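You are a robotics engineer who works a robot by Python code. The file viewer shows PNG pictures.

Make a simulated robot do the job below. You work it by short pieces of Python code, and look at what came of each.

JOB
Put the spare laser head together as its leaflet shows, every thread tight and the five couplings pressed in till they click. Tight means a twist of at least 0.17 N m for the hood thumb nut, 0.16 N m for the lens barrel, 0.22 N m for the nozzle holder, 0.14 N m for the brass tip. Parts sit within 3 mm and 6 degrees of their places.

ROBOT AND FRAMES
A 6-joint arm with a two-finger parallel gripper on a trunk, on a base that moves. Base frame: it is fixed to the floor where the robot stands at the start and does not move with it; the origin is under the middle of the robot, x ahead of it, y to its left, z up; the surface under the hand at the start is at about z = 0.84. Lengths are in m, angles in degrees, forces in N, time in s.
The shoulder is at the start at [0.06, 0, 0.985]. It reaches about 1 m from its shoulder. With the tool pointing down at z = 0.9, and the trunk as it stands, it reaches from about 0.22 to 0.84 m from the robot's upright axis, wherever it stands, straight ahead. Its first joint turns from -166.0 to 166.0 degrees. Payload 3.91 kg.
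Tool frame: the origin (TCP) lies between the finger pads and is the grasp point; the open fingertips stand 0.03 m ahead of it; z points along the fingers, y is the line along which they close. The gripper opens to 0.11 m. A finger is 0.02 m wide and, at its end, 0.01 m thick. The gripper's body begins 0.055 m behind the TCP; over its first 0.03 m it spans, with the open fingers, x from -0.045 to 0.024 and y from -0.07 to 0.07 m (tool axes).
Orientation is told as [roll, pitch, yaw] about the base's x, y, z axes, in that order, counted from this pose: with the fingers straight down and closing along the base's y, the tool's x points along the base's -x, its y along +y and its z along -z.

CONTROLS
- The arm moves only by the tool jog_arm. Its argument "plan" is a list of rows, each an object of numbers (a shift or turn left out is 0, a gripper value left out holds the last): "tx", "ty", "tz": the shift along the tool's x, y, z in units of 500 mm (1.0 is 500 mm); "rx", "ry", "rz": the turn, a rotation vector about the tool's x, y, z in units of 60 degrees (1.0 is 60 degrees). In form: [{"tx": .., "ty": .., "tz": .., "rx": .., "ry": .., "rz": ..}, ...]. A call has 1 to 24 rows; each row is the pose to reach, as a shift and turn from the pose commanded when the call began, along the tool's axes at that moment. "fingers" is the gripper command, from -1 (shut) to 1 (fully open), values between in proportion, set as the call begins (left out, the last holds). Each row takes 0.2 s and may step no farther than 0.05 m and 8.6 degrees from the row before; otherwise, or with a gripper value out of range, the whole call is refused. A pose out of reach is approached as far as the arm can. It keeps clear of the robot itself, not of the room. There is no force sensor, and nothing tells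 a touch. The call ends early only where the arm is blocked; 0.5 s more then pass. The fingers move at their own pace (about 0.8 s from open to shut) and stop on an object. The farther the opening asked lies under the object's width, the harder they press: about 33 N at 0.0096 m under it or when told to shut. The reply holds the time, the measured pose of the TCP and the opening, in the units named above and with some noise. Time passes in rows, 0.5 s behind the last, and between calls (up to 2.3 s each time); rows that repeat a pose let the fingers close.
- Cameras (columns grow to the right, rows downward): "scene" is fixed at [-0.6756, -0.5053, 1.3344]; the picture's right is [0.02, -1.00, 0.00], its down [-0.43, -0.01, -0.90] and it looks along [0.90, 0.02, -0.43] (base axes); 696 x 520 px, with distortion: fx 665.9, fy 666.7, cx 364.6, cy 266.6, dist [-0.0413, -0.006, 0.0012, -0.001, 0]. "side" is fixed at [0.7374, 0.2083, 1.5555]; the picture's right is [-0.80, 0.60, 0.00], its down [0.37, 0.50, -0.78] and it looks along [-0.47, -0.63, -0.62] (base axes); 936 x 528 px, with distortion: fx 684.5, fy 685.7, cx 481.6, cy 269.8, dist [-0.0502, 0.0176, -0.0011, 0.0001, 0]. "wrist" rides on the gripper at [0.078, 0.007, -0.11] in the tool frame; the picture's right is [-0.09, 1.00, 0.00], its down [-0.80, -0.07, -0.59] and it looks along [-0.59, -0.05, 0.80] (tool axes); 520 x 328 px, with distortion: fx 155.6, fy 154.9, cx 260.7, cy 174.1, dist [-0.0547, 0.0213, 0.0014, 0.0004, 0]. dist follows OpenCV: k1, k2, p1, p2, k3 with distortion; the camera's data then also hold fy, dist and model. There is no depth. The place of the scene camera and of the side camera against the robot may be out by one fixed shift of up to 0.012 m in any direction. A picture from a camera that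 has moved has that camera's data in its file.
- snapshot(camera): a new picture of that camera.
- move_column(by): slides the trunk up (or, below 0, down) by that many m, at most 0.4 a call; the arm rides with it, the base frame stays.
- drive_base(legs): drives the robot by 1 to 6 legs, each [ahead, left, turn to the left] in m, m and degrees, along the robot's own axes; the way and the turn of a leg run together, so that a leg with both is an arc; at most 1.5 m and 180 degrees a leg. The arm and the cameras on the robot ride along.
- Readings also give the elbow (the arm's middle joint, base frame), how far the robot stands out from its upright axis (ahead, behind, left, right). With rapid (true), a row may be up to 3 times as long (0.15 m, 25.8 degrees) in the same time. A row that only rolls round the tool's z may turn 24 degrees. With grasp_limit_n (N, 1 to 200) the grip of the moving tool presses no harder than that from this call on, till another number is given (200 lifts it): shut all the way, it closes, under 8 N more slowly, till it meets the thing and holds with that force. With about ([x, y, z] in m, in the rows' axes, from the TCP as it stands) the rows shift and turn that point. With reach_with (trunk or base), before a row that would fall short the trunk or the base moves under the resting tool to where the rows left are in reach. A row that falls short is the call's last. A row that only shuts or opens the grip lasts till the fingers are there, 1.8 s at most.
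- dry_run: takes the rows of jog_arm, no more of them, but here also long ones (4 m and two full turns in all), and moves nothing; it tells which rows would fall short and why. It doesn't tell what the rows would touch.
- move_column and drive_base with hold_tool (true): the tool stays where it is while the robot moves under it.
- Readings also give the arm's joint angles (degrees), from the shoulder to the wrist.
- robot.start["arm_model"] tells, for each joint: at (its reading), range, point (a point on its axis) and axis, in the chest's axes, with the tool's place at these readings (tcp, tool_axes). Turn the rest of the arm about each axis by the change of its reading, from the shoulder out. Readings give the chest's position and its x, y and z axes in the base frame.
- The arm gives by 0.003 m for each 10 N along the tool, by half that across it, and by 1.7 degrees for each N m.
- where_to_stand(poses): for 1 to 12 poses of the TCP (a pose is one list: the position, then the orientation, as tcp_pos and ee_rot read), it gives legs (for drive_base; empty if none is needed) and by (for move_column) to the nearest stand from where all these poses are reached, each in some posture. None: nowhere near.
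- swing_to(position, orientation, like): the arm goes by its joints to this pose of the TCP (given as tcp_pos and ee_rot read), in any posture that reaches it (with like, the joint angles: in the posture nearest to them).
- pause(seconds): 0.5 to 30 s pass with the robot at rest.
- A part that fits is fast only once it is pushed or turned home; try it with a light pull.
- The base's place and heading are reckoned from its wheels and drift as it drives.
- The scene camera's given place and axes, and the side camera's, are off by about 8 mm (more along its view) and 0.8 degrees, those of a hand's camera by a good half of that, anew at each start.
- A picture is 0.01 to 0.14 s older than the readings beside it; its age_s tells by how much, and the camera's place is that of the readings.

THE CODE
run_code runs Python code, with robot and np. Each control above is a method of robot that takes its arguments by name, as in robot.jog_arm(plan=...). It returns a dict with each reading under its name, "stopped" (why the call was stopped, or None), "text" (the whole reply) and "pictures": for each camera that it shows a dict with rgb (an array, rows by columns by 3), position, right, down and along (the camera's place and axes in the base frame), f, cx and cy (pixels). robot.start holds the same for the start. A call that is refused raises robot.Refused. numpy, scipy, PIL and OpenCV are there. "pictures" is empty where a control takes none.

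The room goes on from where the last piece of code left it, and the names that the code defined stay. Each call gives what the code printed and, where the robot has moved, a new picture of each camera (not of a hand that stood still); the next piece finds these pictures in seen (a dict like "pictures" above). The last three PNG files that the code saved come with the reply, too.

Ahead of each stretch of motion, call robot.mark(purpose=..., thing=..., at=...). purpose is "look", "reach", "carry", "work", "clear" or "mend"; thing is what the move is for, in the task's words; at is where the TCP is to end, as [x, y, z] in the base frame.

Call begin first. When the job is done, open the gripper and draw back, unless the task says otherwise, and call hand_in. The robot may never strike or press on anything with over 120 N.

Request:
begin()

```text
The code runs in /workdir/runs/start0.
clock: 0.0
tcp_pos: [0.263, -0.383, 1.1226]
ee_rot: [0.1, 0.0, 0.0]
gripper_width: 0.1098
joint angles: [53.4, 16.4, 0.0, 78.9, 0.0, 84.7, -53.4]
elbow: [0.1034, -0.0574, 1.413]
trunk travel left (down, up): [-0.4, 0.14]
robot x, y, heading: [-0.0038, 0.0045, 0.1]
stands out: [0.364, 0.28, 0.28, 0.453]
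chest position: [0.0003, -0.0009, 0.985]
chest axes: [[1.0, 0.0, -0.0001], [0.0, 1.0, 0.001], [0.0001, -0.001, 1.0]]
at 0 s; pictures: scene, wrist, side
```

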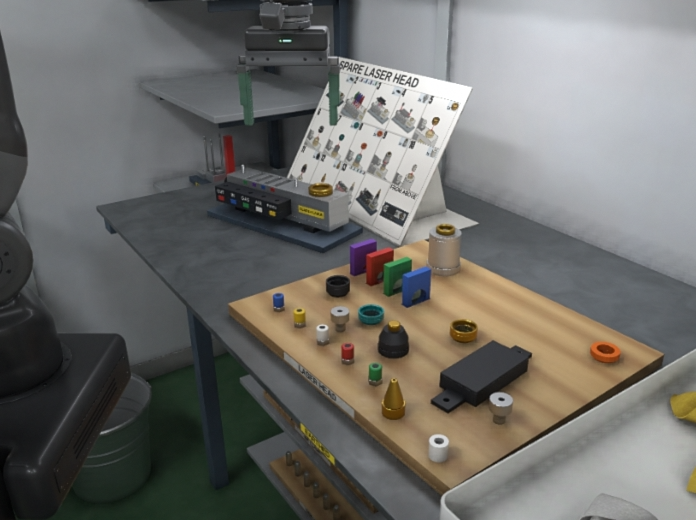

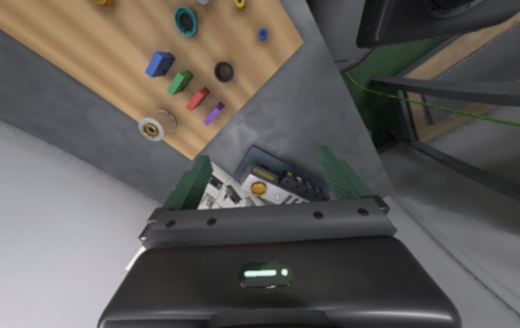

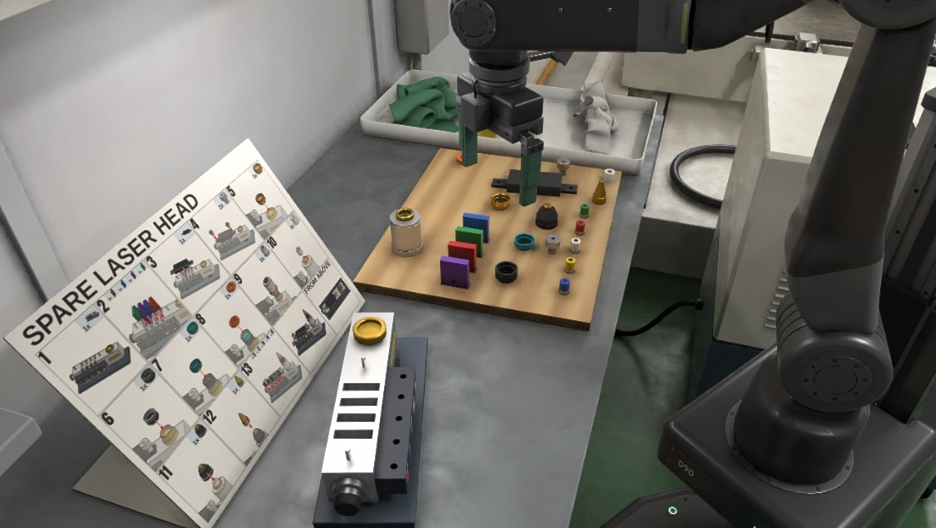

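```python
import cv2, json
from PIL import Image
print(robot.start.keys())
for k,v in robot.start.items():
    if k not in('pictures','text'): print(k,v)
for c,p in robot.start['pictures'].items():
    print(c,{k:v for k,v in p.items() if k!='rgb'})
def crop(p,box,s,name):
    im=p['rgb'] if isinstance(p,dict) else p
    x0,y0,x1,y1=box
    c=cv2.resize(np.ascontiguousarray(im[y0:y1,x0:x1]),None,fx=s,fy=s,interpolation=cv2.INTER_CUBIC)
    Image.fromarray(c).save(name)
P0=robot.start['pictures']
crop(P0['side'],(0,130,380,528),3.5,'a.png')
crop(P0['scene'],(190,40,490,260),5,'b.png')
crop(P0['scene'],(220,210,680,500),3.4,'c.png')
```

```text
dict_keys(['stopped', 'text', 'clock', 'tcp_pos', 'ee_rot', 'gripper_width', 'joint angles', 'elbow', 'trunk travel left (down, up)', 'robot x, y, heading', 'stands out', 'chest position', 'chest axes', 'pictures', 'arm_model'])
stopped None
clock 0.0
tcp_pos [0.263, -0.383, 1.1226]
ee_rot [0.1, 0.0, 0.0]
gripper_width 0.1098
joint angles [53.4, 16.4, 0.0, 78.9, 0.0, 84.7, -53.4]
elbow [0.1034, -0.0574, 1.413]
trunk travel left (down, up) [-0.4, 0.14]
robot x, y, heading [-0.0038, 0.0045, 0.1]
stands out [0.364, 0.28, 0.28, 0.453]
chest position [0.0003, -0.0009, 0.985]
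chest axes [[1.0, 0.0, -0.0001], [0.0, 1.0, 0.001], [0.0001, -0.001, 1.0]]
arm_model {'at': [53.41, 16.4, 0.0, 78.9, -0.01, 84.7, -53.41], 'range': [[-164.0, 164.0], [-84.0, 118.0], [0.0, 0.0], [2.0, 152.0], [-164.0, 164.0], [-115.0, 115.0], [-172.0, 172.0]], 'point': [[0.0599, 0.0008, -0.1799], [0.0599, 0.001, 0.0001], [0.0816, -0.0281, 0.1239], [0.1036, -0.0575, 0.4268], [0.1692, -0.1459, 0.3665], [0.2623, -0.3805, 0.3441], [0.2623, -0.3806, 0.2741]], 'axis': [[0.0001, -0.001, -1.0], [0.8029, 0.5961, -0.0005], [0.0, 0.0, 0.0], [0.8029, 0.5961, -0.0005], [0.5936, -0.7996, -0.0915], [0.8029, 0.5961, -0.0006], [0.0, -0.0011, -1.0]], 'slides': [False, False, False, False, False, False, False], 'tcp': [0.2623, -0.3807, 0.1391], 'tool_axes': [[-1.0, 0.0, 0.0], [0.0, 1.0, -0.0011], [0.0, -0.0011, -1.0]]}
scene {'position': array([-0.6756, -0.5053,  1.3344]), 'right': array([ 0.0224, -0.9997,  0.    ]), 'down': array([-0.4321, -0.0097, -0.9018]), 'along': array([ 0.9015,  0.0202, -0.4322]), 'f': 665.9, 'cx': 364.6, 'cy': 266.6, 'fy': 666.7, 'dist': array([-0.0413, -0.006 ,  0.0012, -0.001 ,  0.    ]), 'model': 'radial', 'age_s': 0.07}
wrist {'position': array([ 0.1845, -0.3757,  1.2338]), 'right': array([ 8.800e-02,  9.961e-01, -4.000e-04]), 'down': array([ 0.8005, -0.0704,  0.5952]), 'along': array([ 0.5928, -0.0527, -0.8036]), 'f': 155.6, 'cx': 260.7, 'cy': 174.1, 'fy': 154.9, 'dist': array([-0.0547,  0.0213,  0.0014,  0.0004,  0.    ]), 'model': 'radial', 'age_s': 0.025}
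side {'position': array([0.7374, 0.2083, 1.5555]), 'right': array([-0.7992,  0.6011,  0.    ]), 'down': array([ 0.3743,  0.4977, -0.7825]), 'along': array([-0.4703, -0.6253, -0.6227]), 'f': 684.5, 'cx': 481.6, 'cy': 269.8, 'fy': 685.7, 'dist': array([-0.0502,  0.0176, -0.0011,  0.0001,  0.    ]), 'model': 'radial', 'age_s': 0.049}
at 0 s; pictures: a.png, b.png, c.png
```

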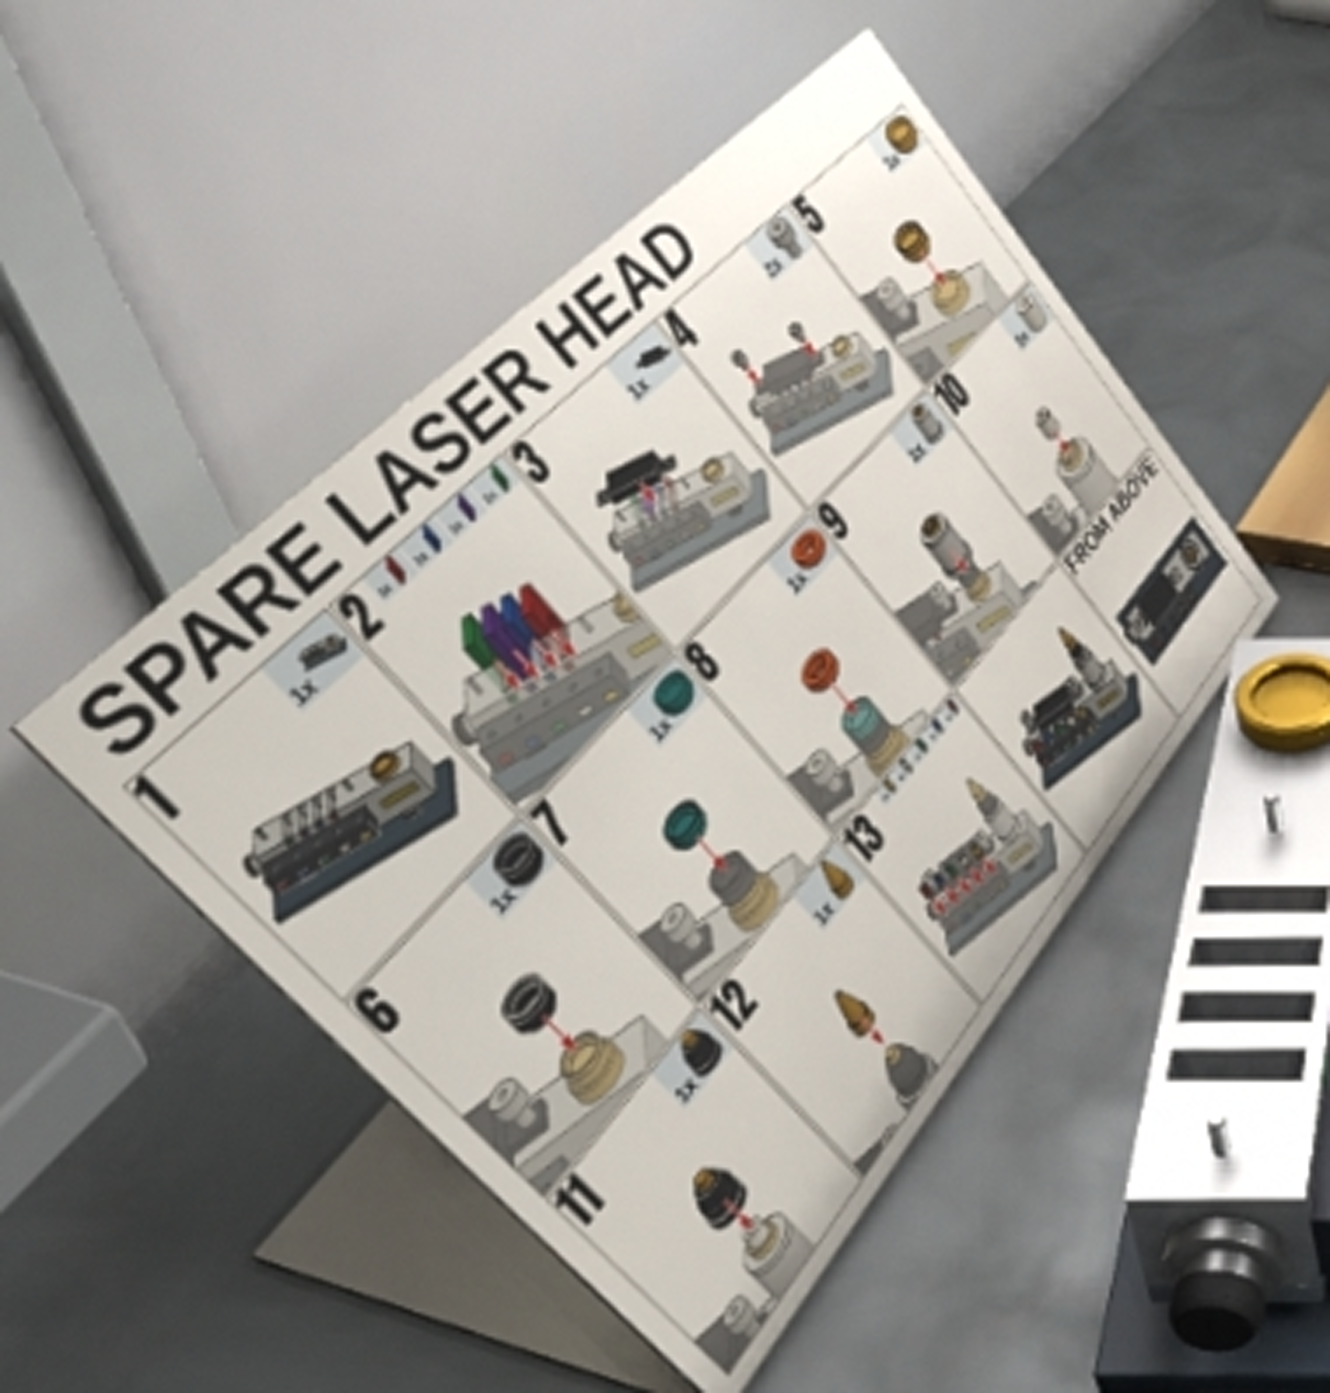

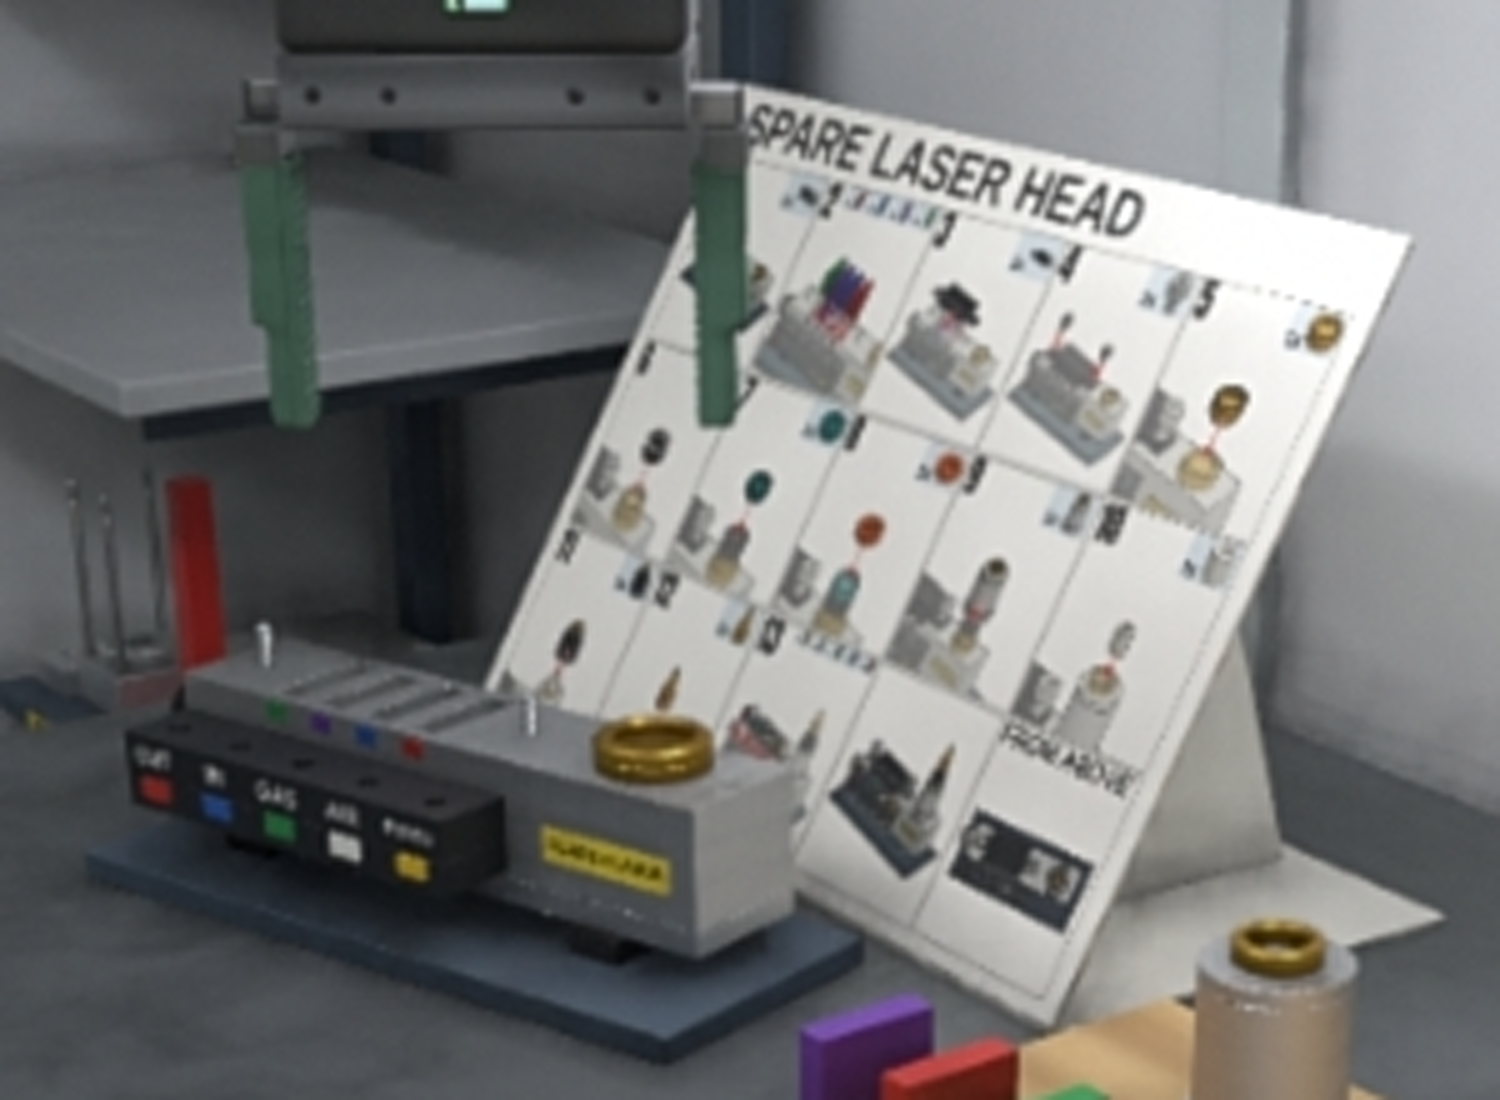

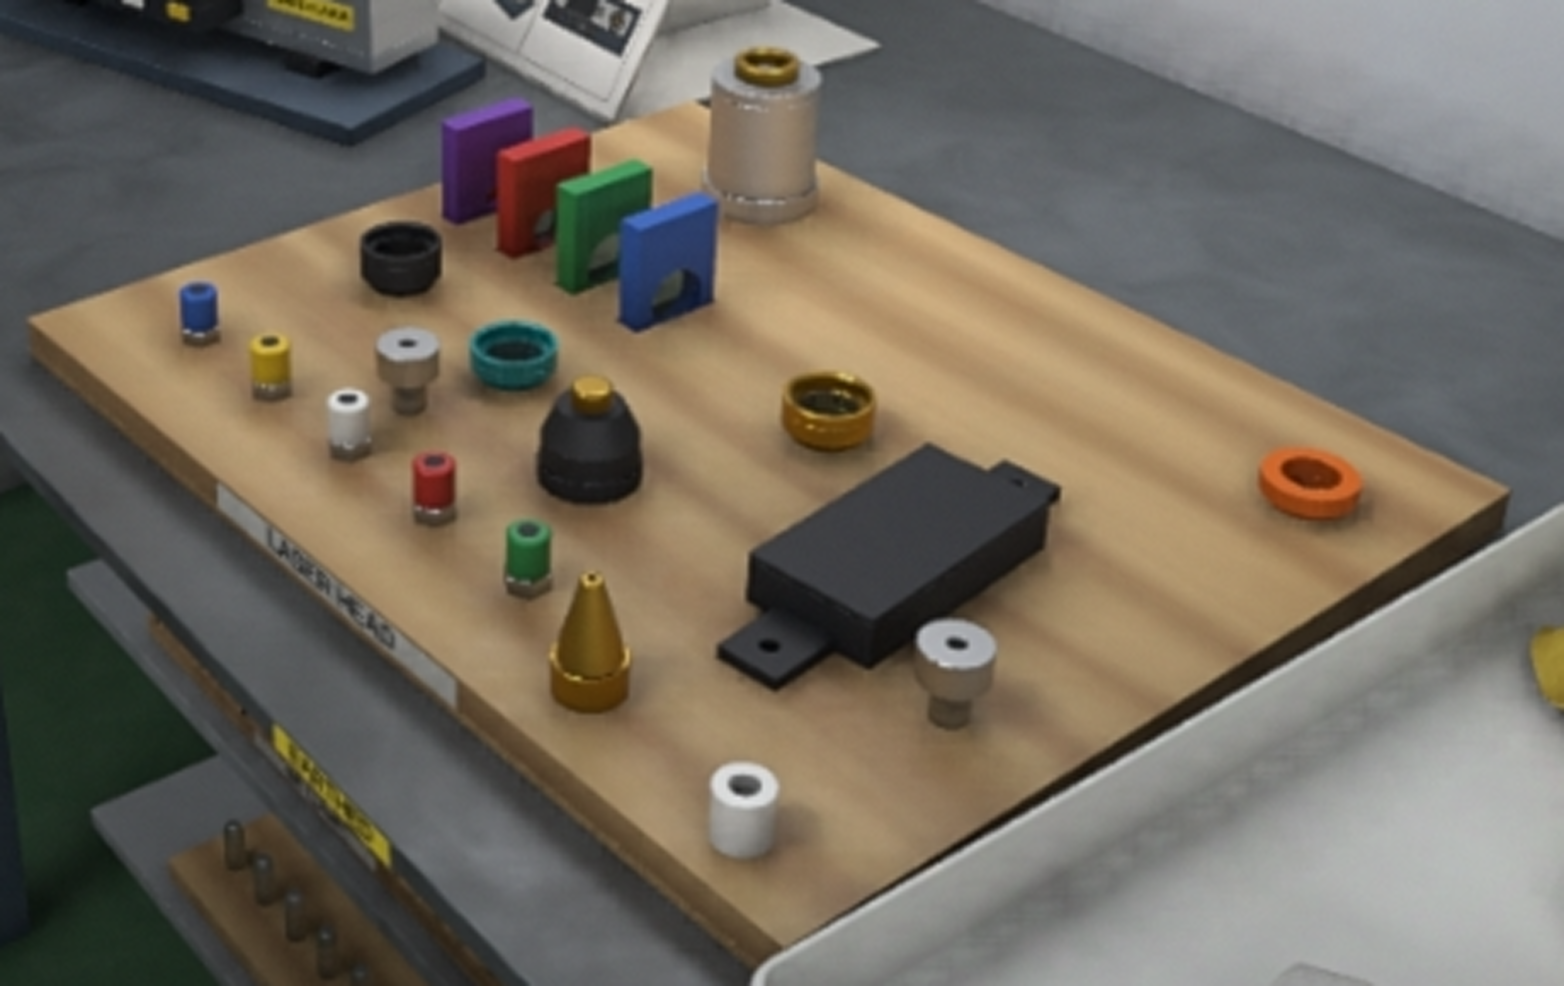

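```python
def avg(cam,n=8):
    ps=[robot.snapshot(camera=cam)['pictures'][cam] for i in range(n)]
    p=dict(ps[-1]); p['rgb']=np.clip(np.mean([q['rgb'].astype(float) for q in ps],0)+.5,0,255).astype(np.uint8)
    p['all']=ps
    return p
S0=avg('side',12); C0=avg('scene',12); W0=avg('wrist',12)
print(np.std([q['rgb'].astype(float) for q in S0['all']],0).mean())
src=np.float32([[4,337],[248,139],[365,301],[205,532]])
dst=np.float32([[0,0],[1800,0],[1800,1300],[0,1300]])
H=cv2.getPerspectiveTransform(src,dst)
L=cv2.warpPerspective(S0['rgb'],H,(1800,1300),flags=cv2.INTER_LANCZOS4)
Image.fromarray(L).save('a.png')
crop(S0,(340,130,640,340),5.5,'b.png')
crop(S0,(290,290,450,528),6,'c.png')
```

```text
0.7319798217743638
at 0 s; pictures: a.png, b.png, c.png
```

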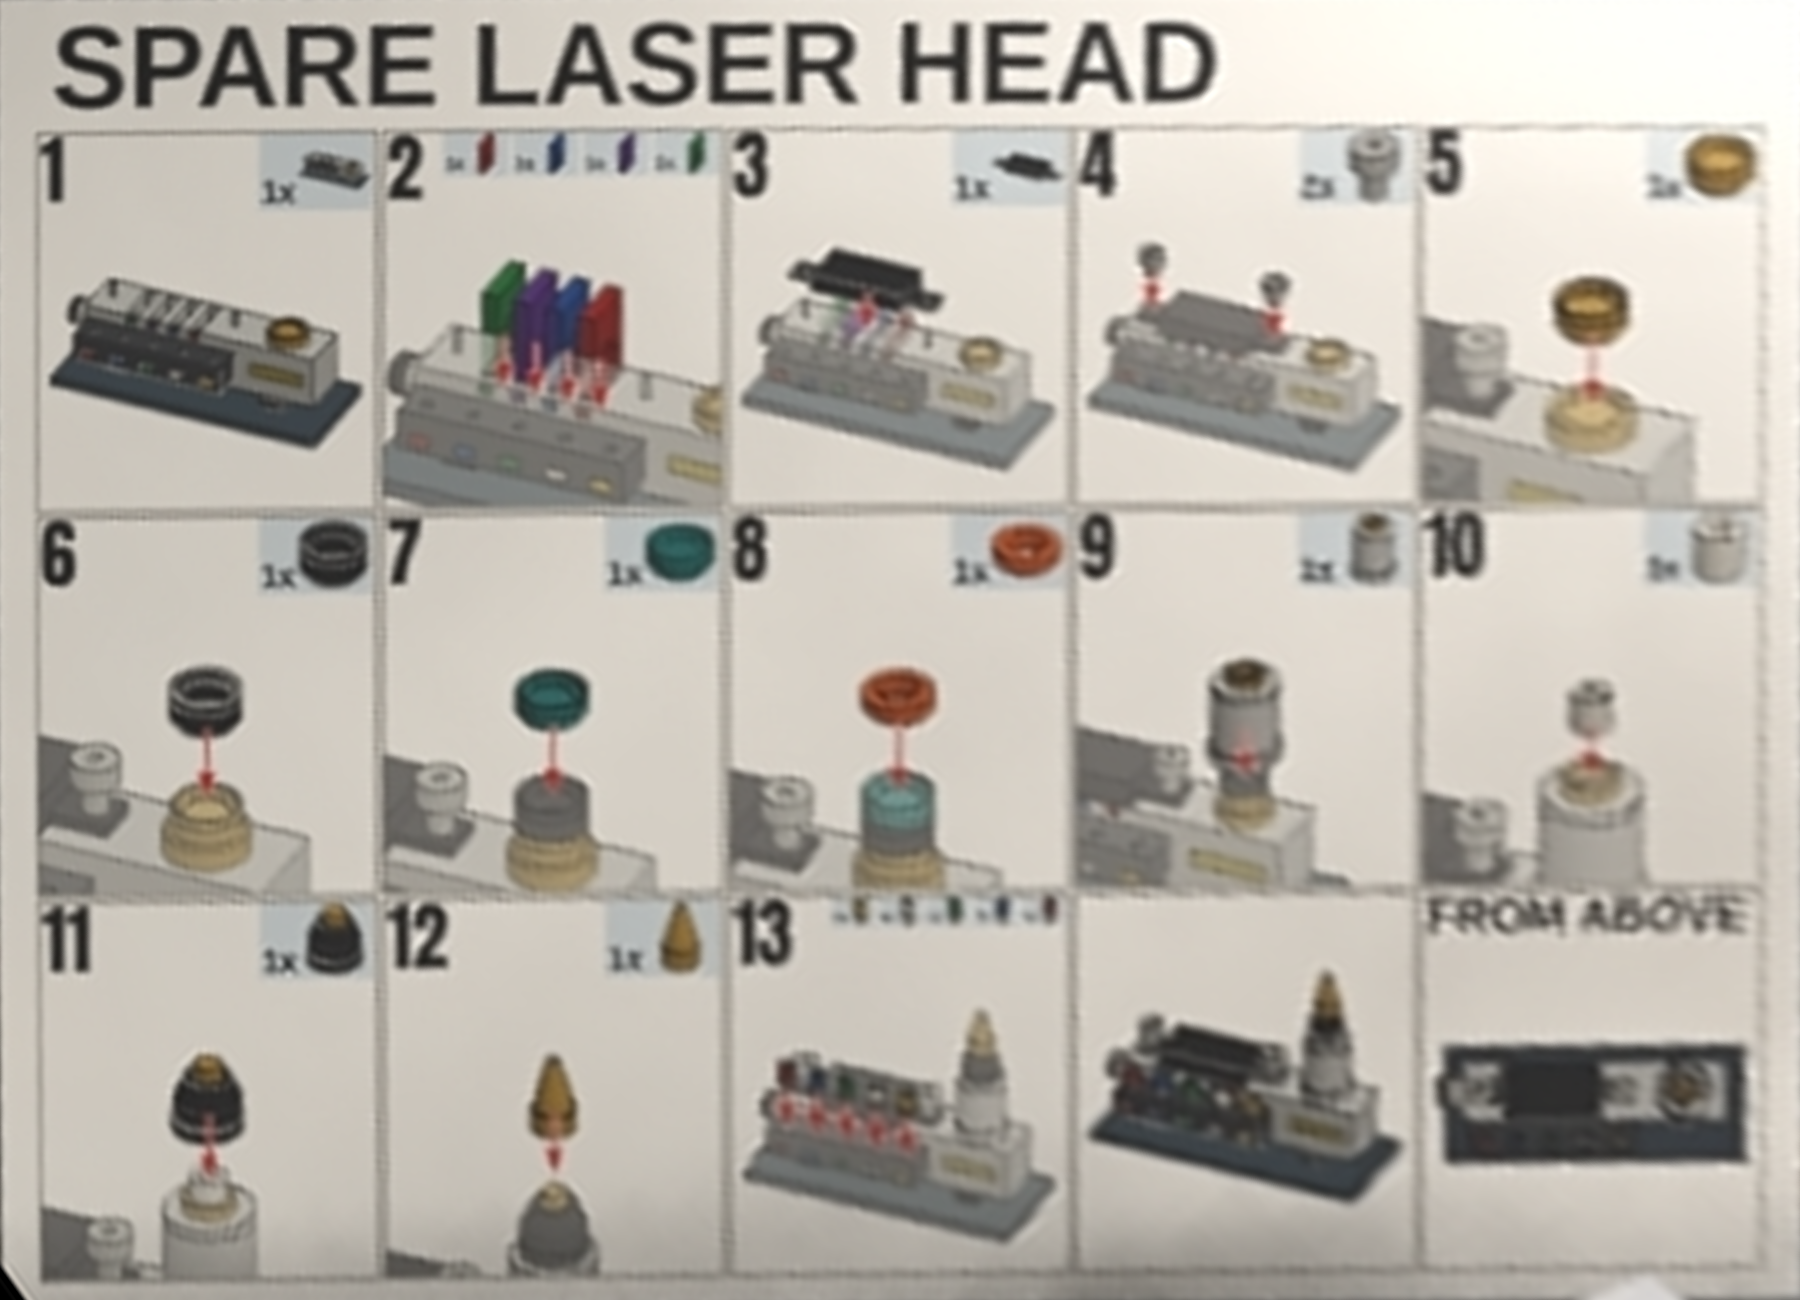

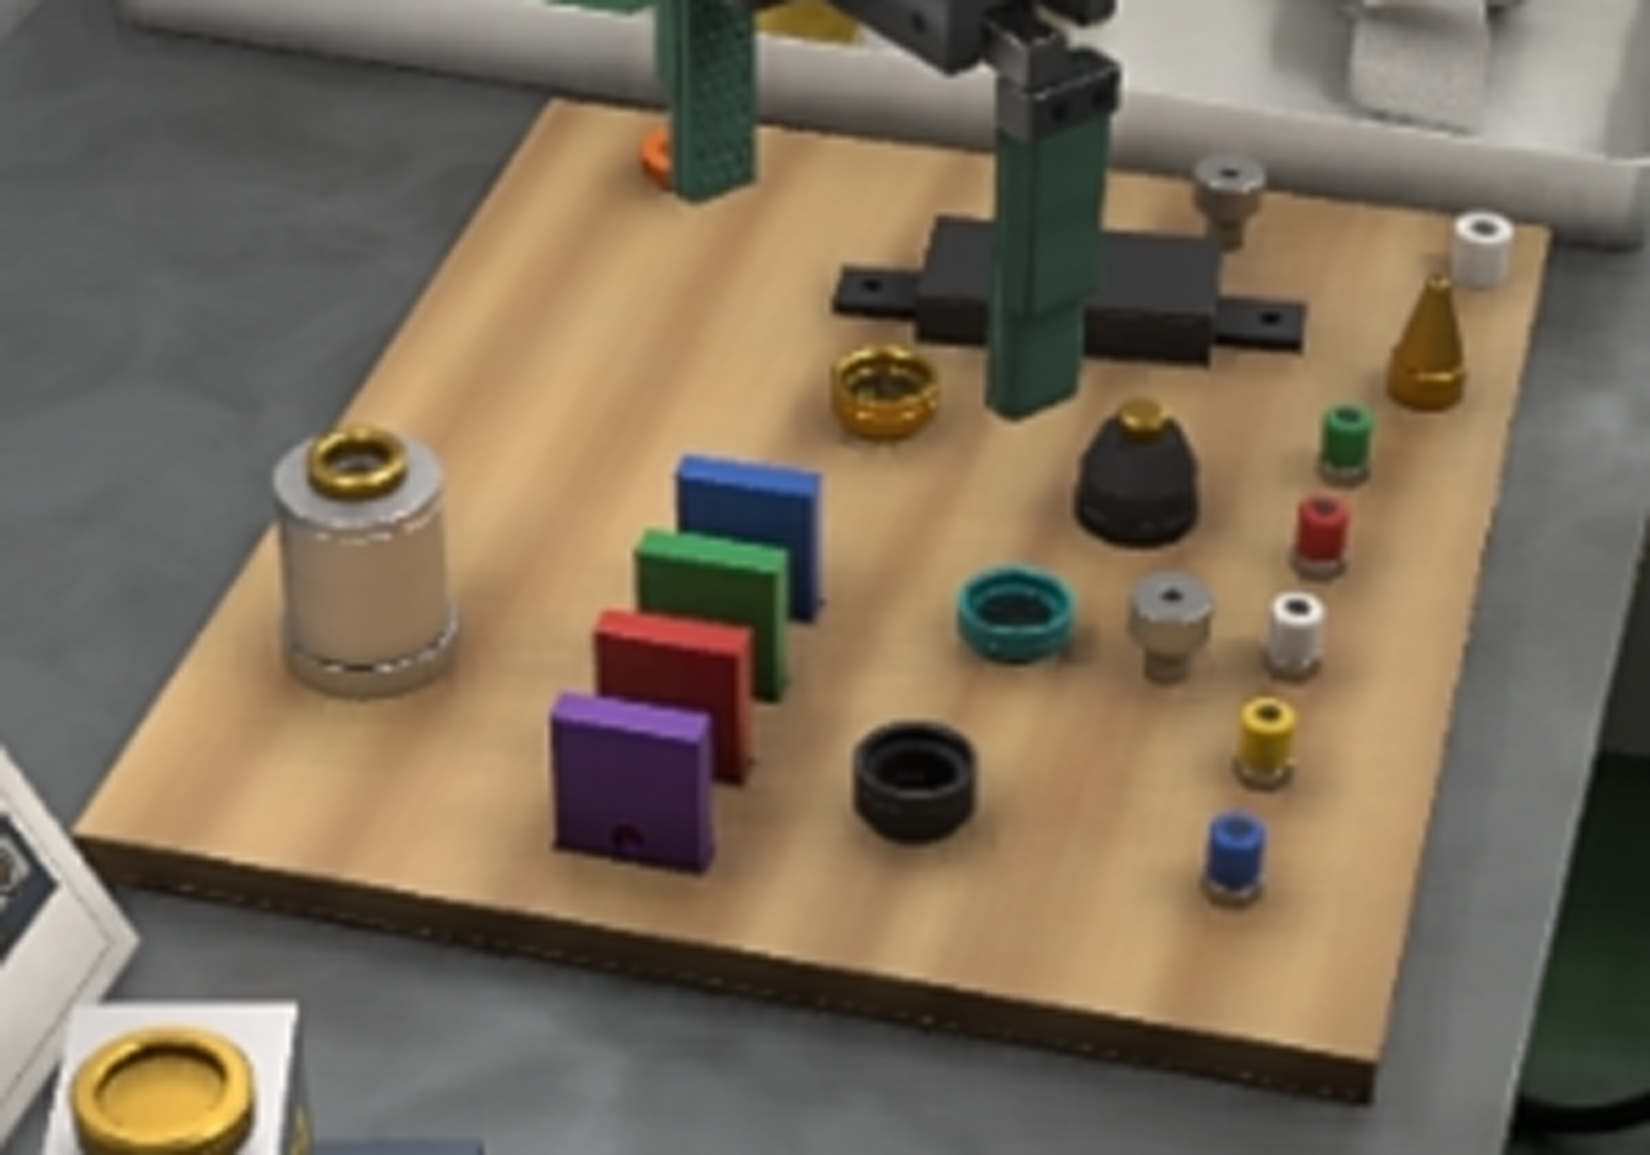

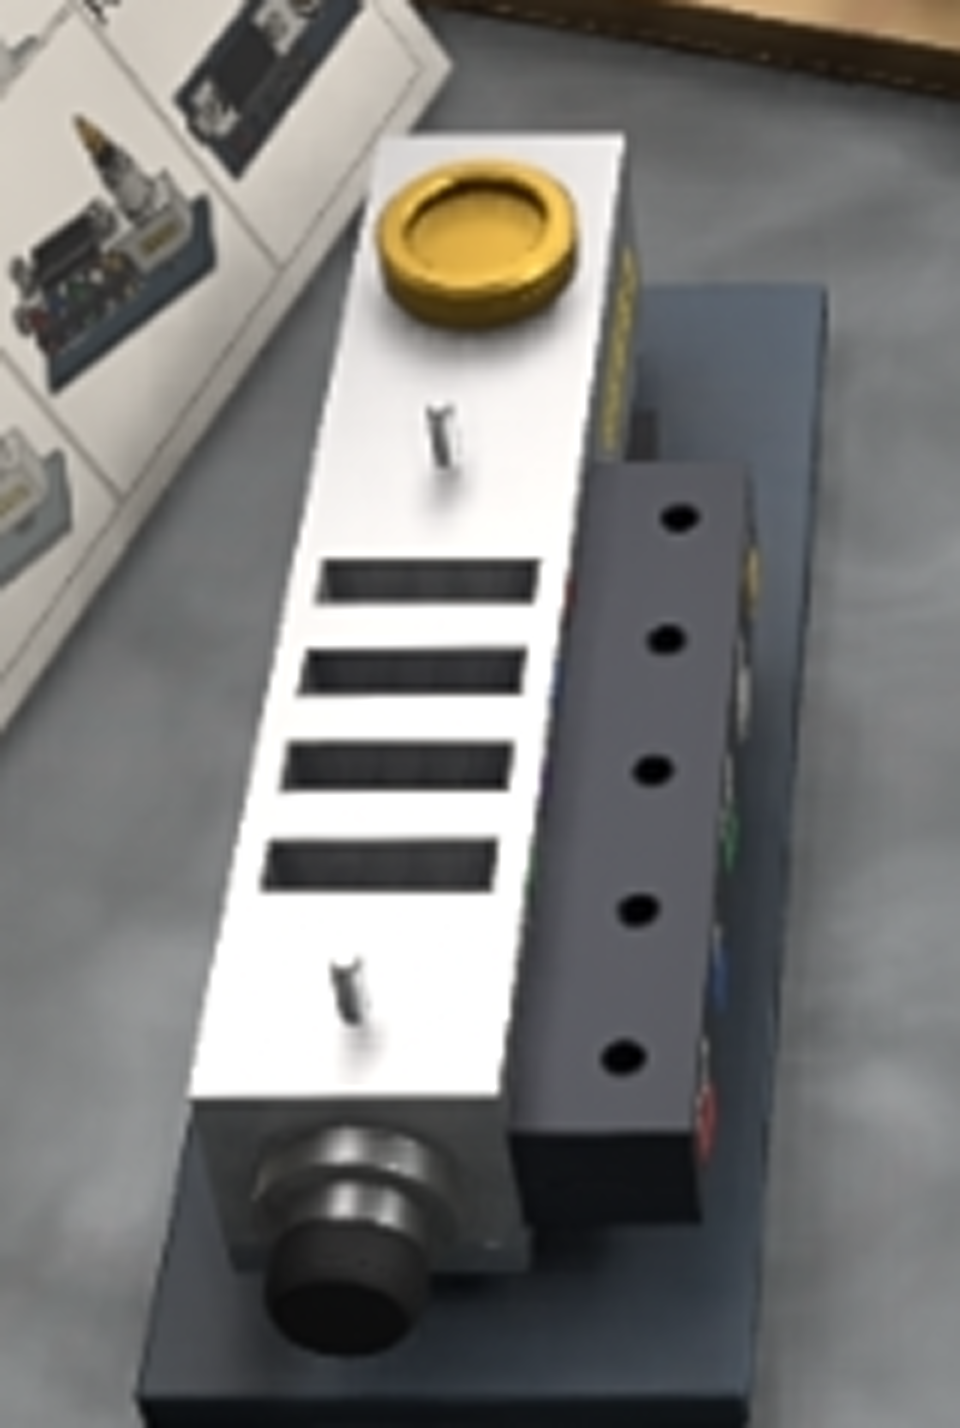

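```python
crop(L,(380,120,1430,510),1.7,'a.png')
crop(L,(30,510,1430,900),1.3,'b.png')
crop(C0,(260,230,480,400),8,'c.png')
```

```text
at 0 s; pictures: a.png, b.png, c.png
```

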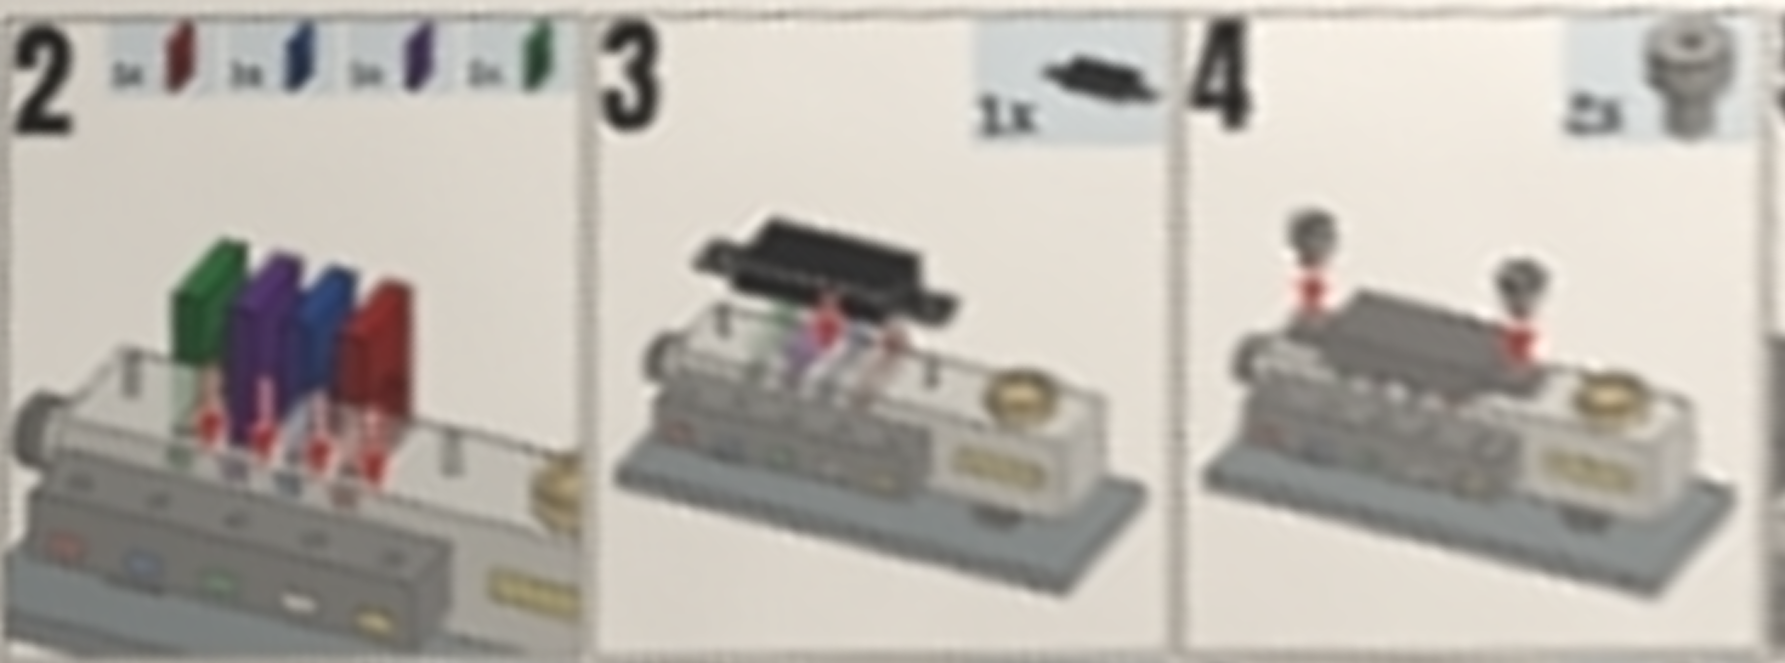

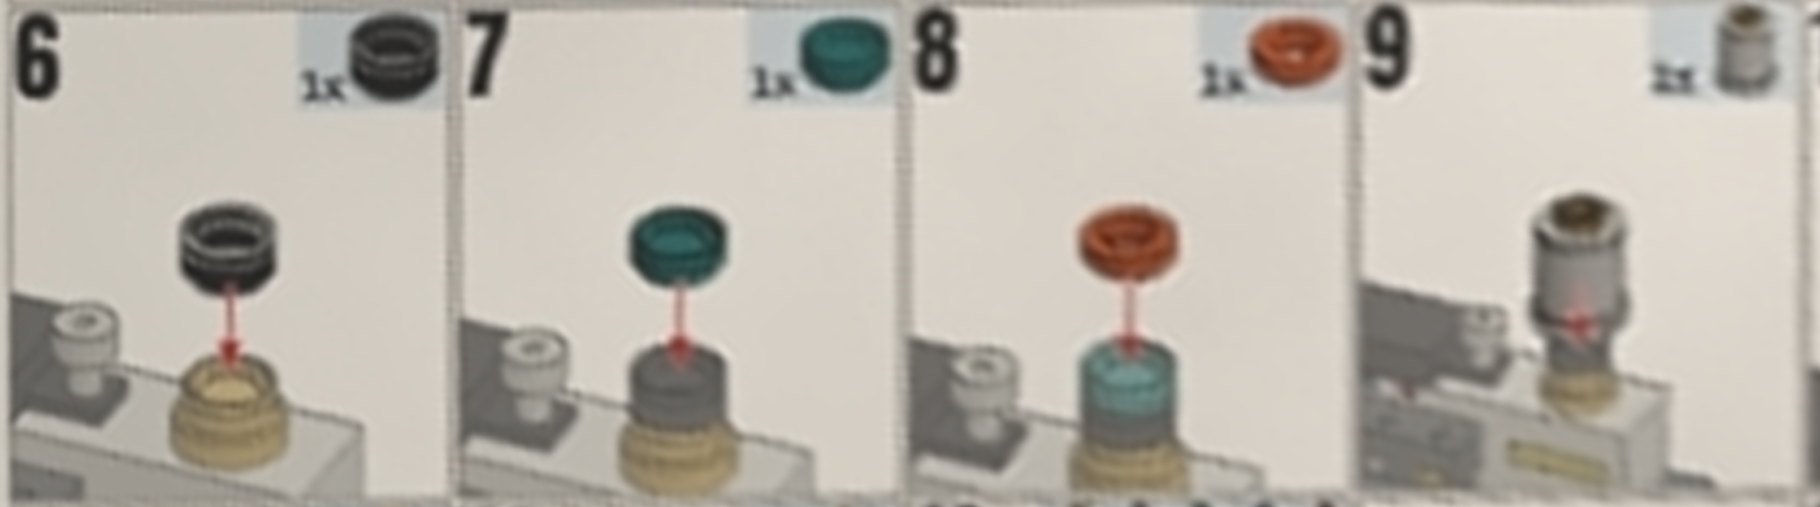

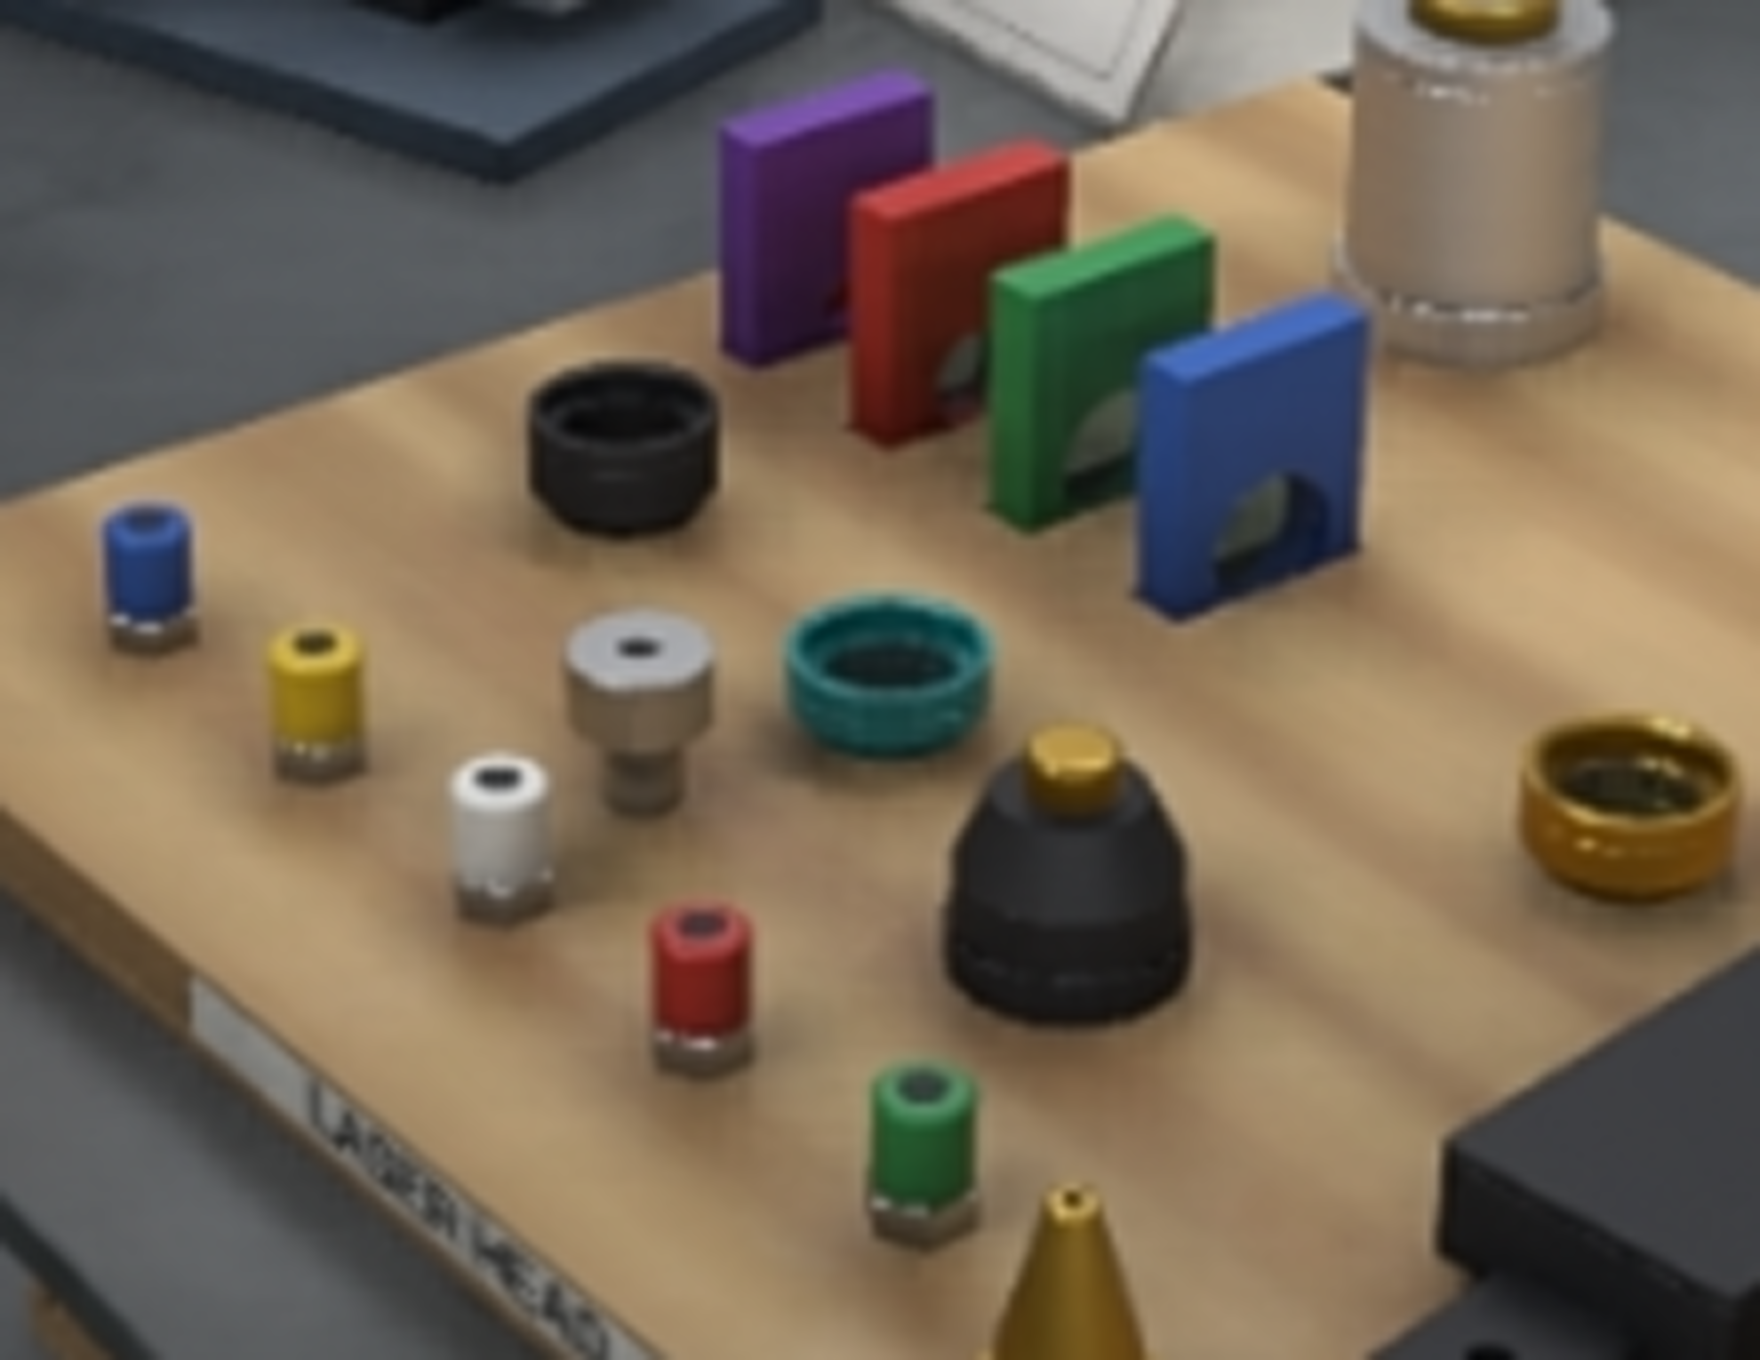

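```python
from scipy.spatial.transform import Rotation as Rot
from scipy.optimize import least_squares
np.set_printoptions(precision=4,suppress=True,linewidth=160)
class Cam:
    def __init__(s,p,pos=None,R=None):
        s.K=np.array([[p['f'],0,p['cx']],[0,p['fy'],p['cy']],[0,0,1.]]); s.d=np.array(p['dist'],float); s.p=p
        s.pos=np.array(p['position'] if pos is None else pos,float)
        if R is None:
            R=np.array([p['right'],p['down'],p['along']]).T
            U,_,V=np.linalg.svd(R); R=U@V
        s.R=R
    def adj(s,x):  # shift (base), rot (cam axes)
        return Cam(s.p,s.pos+x[:3],s.R@Rot.from_rotvec(x[3:6]).as_matrix())
    def proj(s,X):
        X=np.asarray(X,float); c=(X-s.pos)@s.R
        x=c[...,0]/c[...,2]; y=c[...,1]/c[...,2]; r2=x*x+y*y; k1,k2,p1,p2,k3=s.d
        f=1+k1*r2+k2*r2*r2+k3*r2**3
        xd=x*f+2*p1*x*y+p2*(r2+2*x*x); yd=y*f+p1*(r2+2*y*y)+2*p2*x*y
        return np.stack([s.K[0,0]*xd+s.K[0,2],s.K[1,1]*yd+s.K[1,2]],-1)
    def ray(s,uv):
        uv=np.asarray(uv,float)
        n=cv2.undistortPointsIter(uv.reshape(-1,1,2),s.K,s.d,None,None,(3,60,1e-10)).reshape(-1,2)
        r=np.c_[n,np.ones(len(n))]@s.R.T; r/=np.linalg.norm(r,axis=1)[:,None]
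        return r.reshape(uv.shape[:-1]+(3,))
    def onz(s,uv,z):
        r=s.ray(uv); return s.pos+r*((z-s.pos[2])/r[...,2])[...,None]
def tri(obs):
    A=np.zeros((3,3));b=np.zeros(3)
    for c,uv in obs:
        r=c.ray(uv);M=np.eye(3)-np.outer(r,r);A+=M;b+=M@c.pos
    X=np.linalg.solve(A,b)
    return X,[c.proj(X)-uv for c,uv in obs]
def un(X,Y,x0,y0,s): return np.array([x0+(X+.5)/s-.5,y0+(Y+.5)/s-.5])
cs0,cc0=Cam(S0),Cam(C0)
sb=lambda X,Y:un(X,Y,340,130,5.5); sc=lambda X,Y:un(X,Y,290,290,6)
c8=lambda X,Y:un(X,Y,260,230,8); c34=lambda X,Y:un(X,Y,220,210,3.4); c5=lambda X,Y:un(X,Y,190,40,5)
F={'cblue':(sb(1238,828),c8(147,519)),'cyellow':(sb(1269,713),c8(316,643)),'cwhite':(sb(1297,607),c8(499,777)),'cred':(sb(1324,509),c8(702,924)),'cgreen':(sb(1347,416),c8(923,1087)),
'nut1':(sb(1172,596),c8(639,648)),'nut2':(sb(1230,174),c34(957,644)),'ceramic':(sb(1485,228),c34(744,784)),'tip':(sb(1439,283),c8(1073,1198)),'holder':(sb(1142,411),c8(1073,748)),
'teal':(sb(1016,602),c8(889,648)),'black':(sb(915,762),c8(624,410)),'gold':(sb(885,377),c8(1632,768)),'barrel':(sb(357,455),c34(767,62)),
'hoodA':(sb(870,287),c34(1019,483)),'hoodB':(sb(1271,318),c34(769,646)),
'bd1':(sb(1381,1062),c34(28,322)),'bd2':(sb(553,99),c34(1510,491)),
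'boss':(sc(478,226),c5(653,738)),'stud1':(sc(440,408),c5(530,700)),'stud2':(sc(346,962),c5(264,624)),
'h_y':(sc(680,518),c5(435,801)),'h_w':(sc(666,639),c5(369,782)),'h_g':(sc(653,771),c5(303,764)),'h_b':(sc(638,910),c5(240,746)),'h_r':(sc(623,1057),c5(179,728)),
'bodyc1':(sc(625,134),c5(694,808)),
'pur':(sb(632,703),c8(828,108)),'red':(sb(674,621),c8(961,181)),'grn':(sb(713,541),c8(1104,254)),'blu':(sb(750,465),c8(1256,334)),
}
for k,(a,b) in F.items():
    X,e=tri([(cs0,a),(cc0,b)]); print(k,X,np.round(e,1).tolist())
crop(S0,(440,60,560,220),8,'a.png')
crop(C0,(225,10,355,140),9,'b.png')
crop(W0,(100,0,420,260),5,'c.png')
```

```text
cblue [ 0.1505 -0.363   0.8926] [[-0.9, -0.7], [-1.1, 0.7]]
cyellow [ 0.1074 -0.3974  0.892 ] [[-1.1, -0.8], [-1.4, 0.8]]
cwhite [ 0.0646 -0.4316  0.8915] [[-1.1, -0.9], [-1.6, 1.0]]
cred [ 0.0215 -0.4659  0.8909] [[-1.4, -1.1], [-2.0, 1.4]]
cgreen [-0.0215 -0.5004  0.8905] [[-1.3, -1.1], [-2.1, 1.5]]
nut1 [ 0.0965 -0.4525  0.8975] [[-1.1, -1.0], [-1.5, 1.1]]
nut2 [-0.0922 -0.6356  0.8955] [[-1.5, -1.7], [-3.2, 2.7]]
ceramic [-0.1486 -0.5645  0.8865] [[-1.6, -1.4], [-3.4, 2.5]]
tip [-0.0787 -0.5202  0.9107] [[-1.6, -1.5], [-3.0, 2.2]]
holder [ 0.0475 -0.5233  0.9076] [[-1.2, -1.2], [-1.9, 1.5]]
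teal [ 0.1224 -0.4936  0.8831] [[-1.2, -1.2], [-1.6, 1.2]]
black [ 0.2008 -0.444   0.8891] [[-1.0, -0.9], [-1.1, 0.9]]
gold [ 0.0782 -0.6153  0.886 ] [[-1.4, -1.6], [-2.2, 2.0]]
barrel [ 0.2823 -0.6071  0.9408] [[-1.0, -1.4], [-1.2, 1.3]]
hoodA [ 0.034  -0.6805  0.8739] [[-1.6, -2.1], [-2.9, 2.7]]
hoodB [-0.0635 -0.5803  0.8731] [[-1.4, -1.4], [-2.6, 2.1]]
bd1 [ 0.1651 -0.2871  0.868 ] [[-0.8, -0.5], [-0.8, 0.4]]
bd2 [ 0.0399 -0.8672  0.8686] [[-1.1, -1.9], [-2.5, 2.7]]
boss [ 0.4645 -0.3989  0.9445] [[-0.6, -0.7], [-0.5, 0.4]]
stud1 [ 0.4994 -0.3513  0.9479] [[-0.1, -0.1], [-0.0, 0.0]]
stud2 [ 0.5819 -0.2373  0.9515] [[0.2, 0.1], [0.1, -0.1]]
h_y [ 0.4642 -0.3192  0.9205] [[-0.3, -0.3], [-0.2, 0.2]]
h_w [ 0.484  -0.2922  0.9208] [[-0.1, -0.1], [-0.1, 0.1]]
h_g [ 0.5039 -0.2644  0.9209] [[0.1, 0.1], [0.1, -0.0]]
h_b [ 0.5238 -0.237   0.9212] [[0.3, 0.3], [0.2, -0.1]]
h_r [ 0.5435 -0.2097  0.9218] [[0.5, 0.4], [0.3, -0.2]]
bodyc1 [ 0.4183 -0.4163  0.9344] [[-0.9, -1.0], [-0.8, 0.7]]
pur [ 0.2719 -0.4808  0.9198] [[-0.5, -0.6], [-0.6, 0.5]]
red [ 0.2394 -0.5064  0.9189] [[-0.6, -0.7], [-0.7, 0.7]]
grn [ 0.2069 -0.5324  0.919 ] [[-0.8, -0.9], [-1.0, 0.9]]
blu [ 0.1742 -0.5585  0.9188] [[-0.8, -1.0], [-1.1, 1.0]]
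at 0 s; pictures: a.png, b.png, c.png
```

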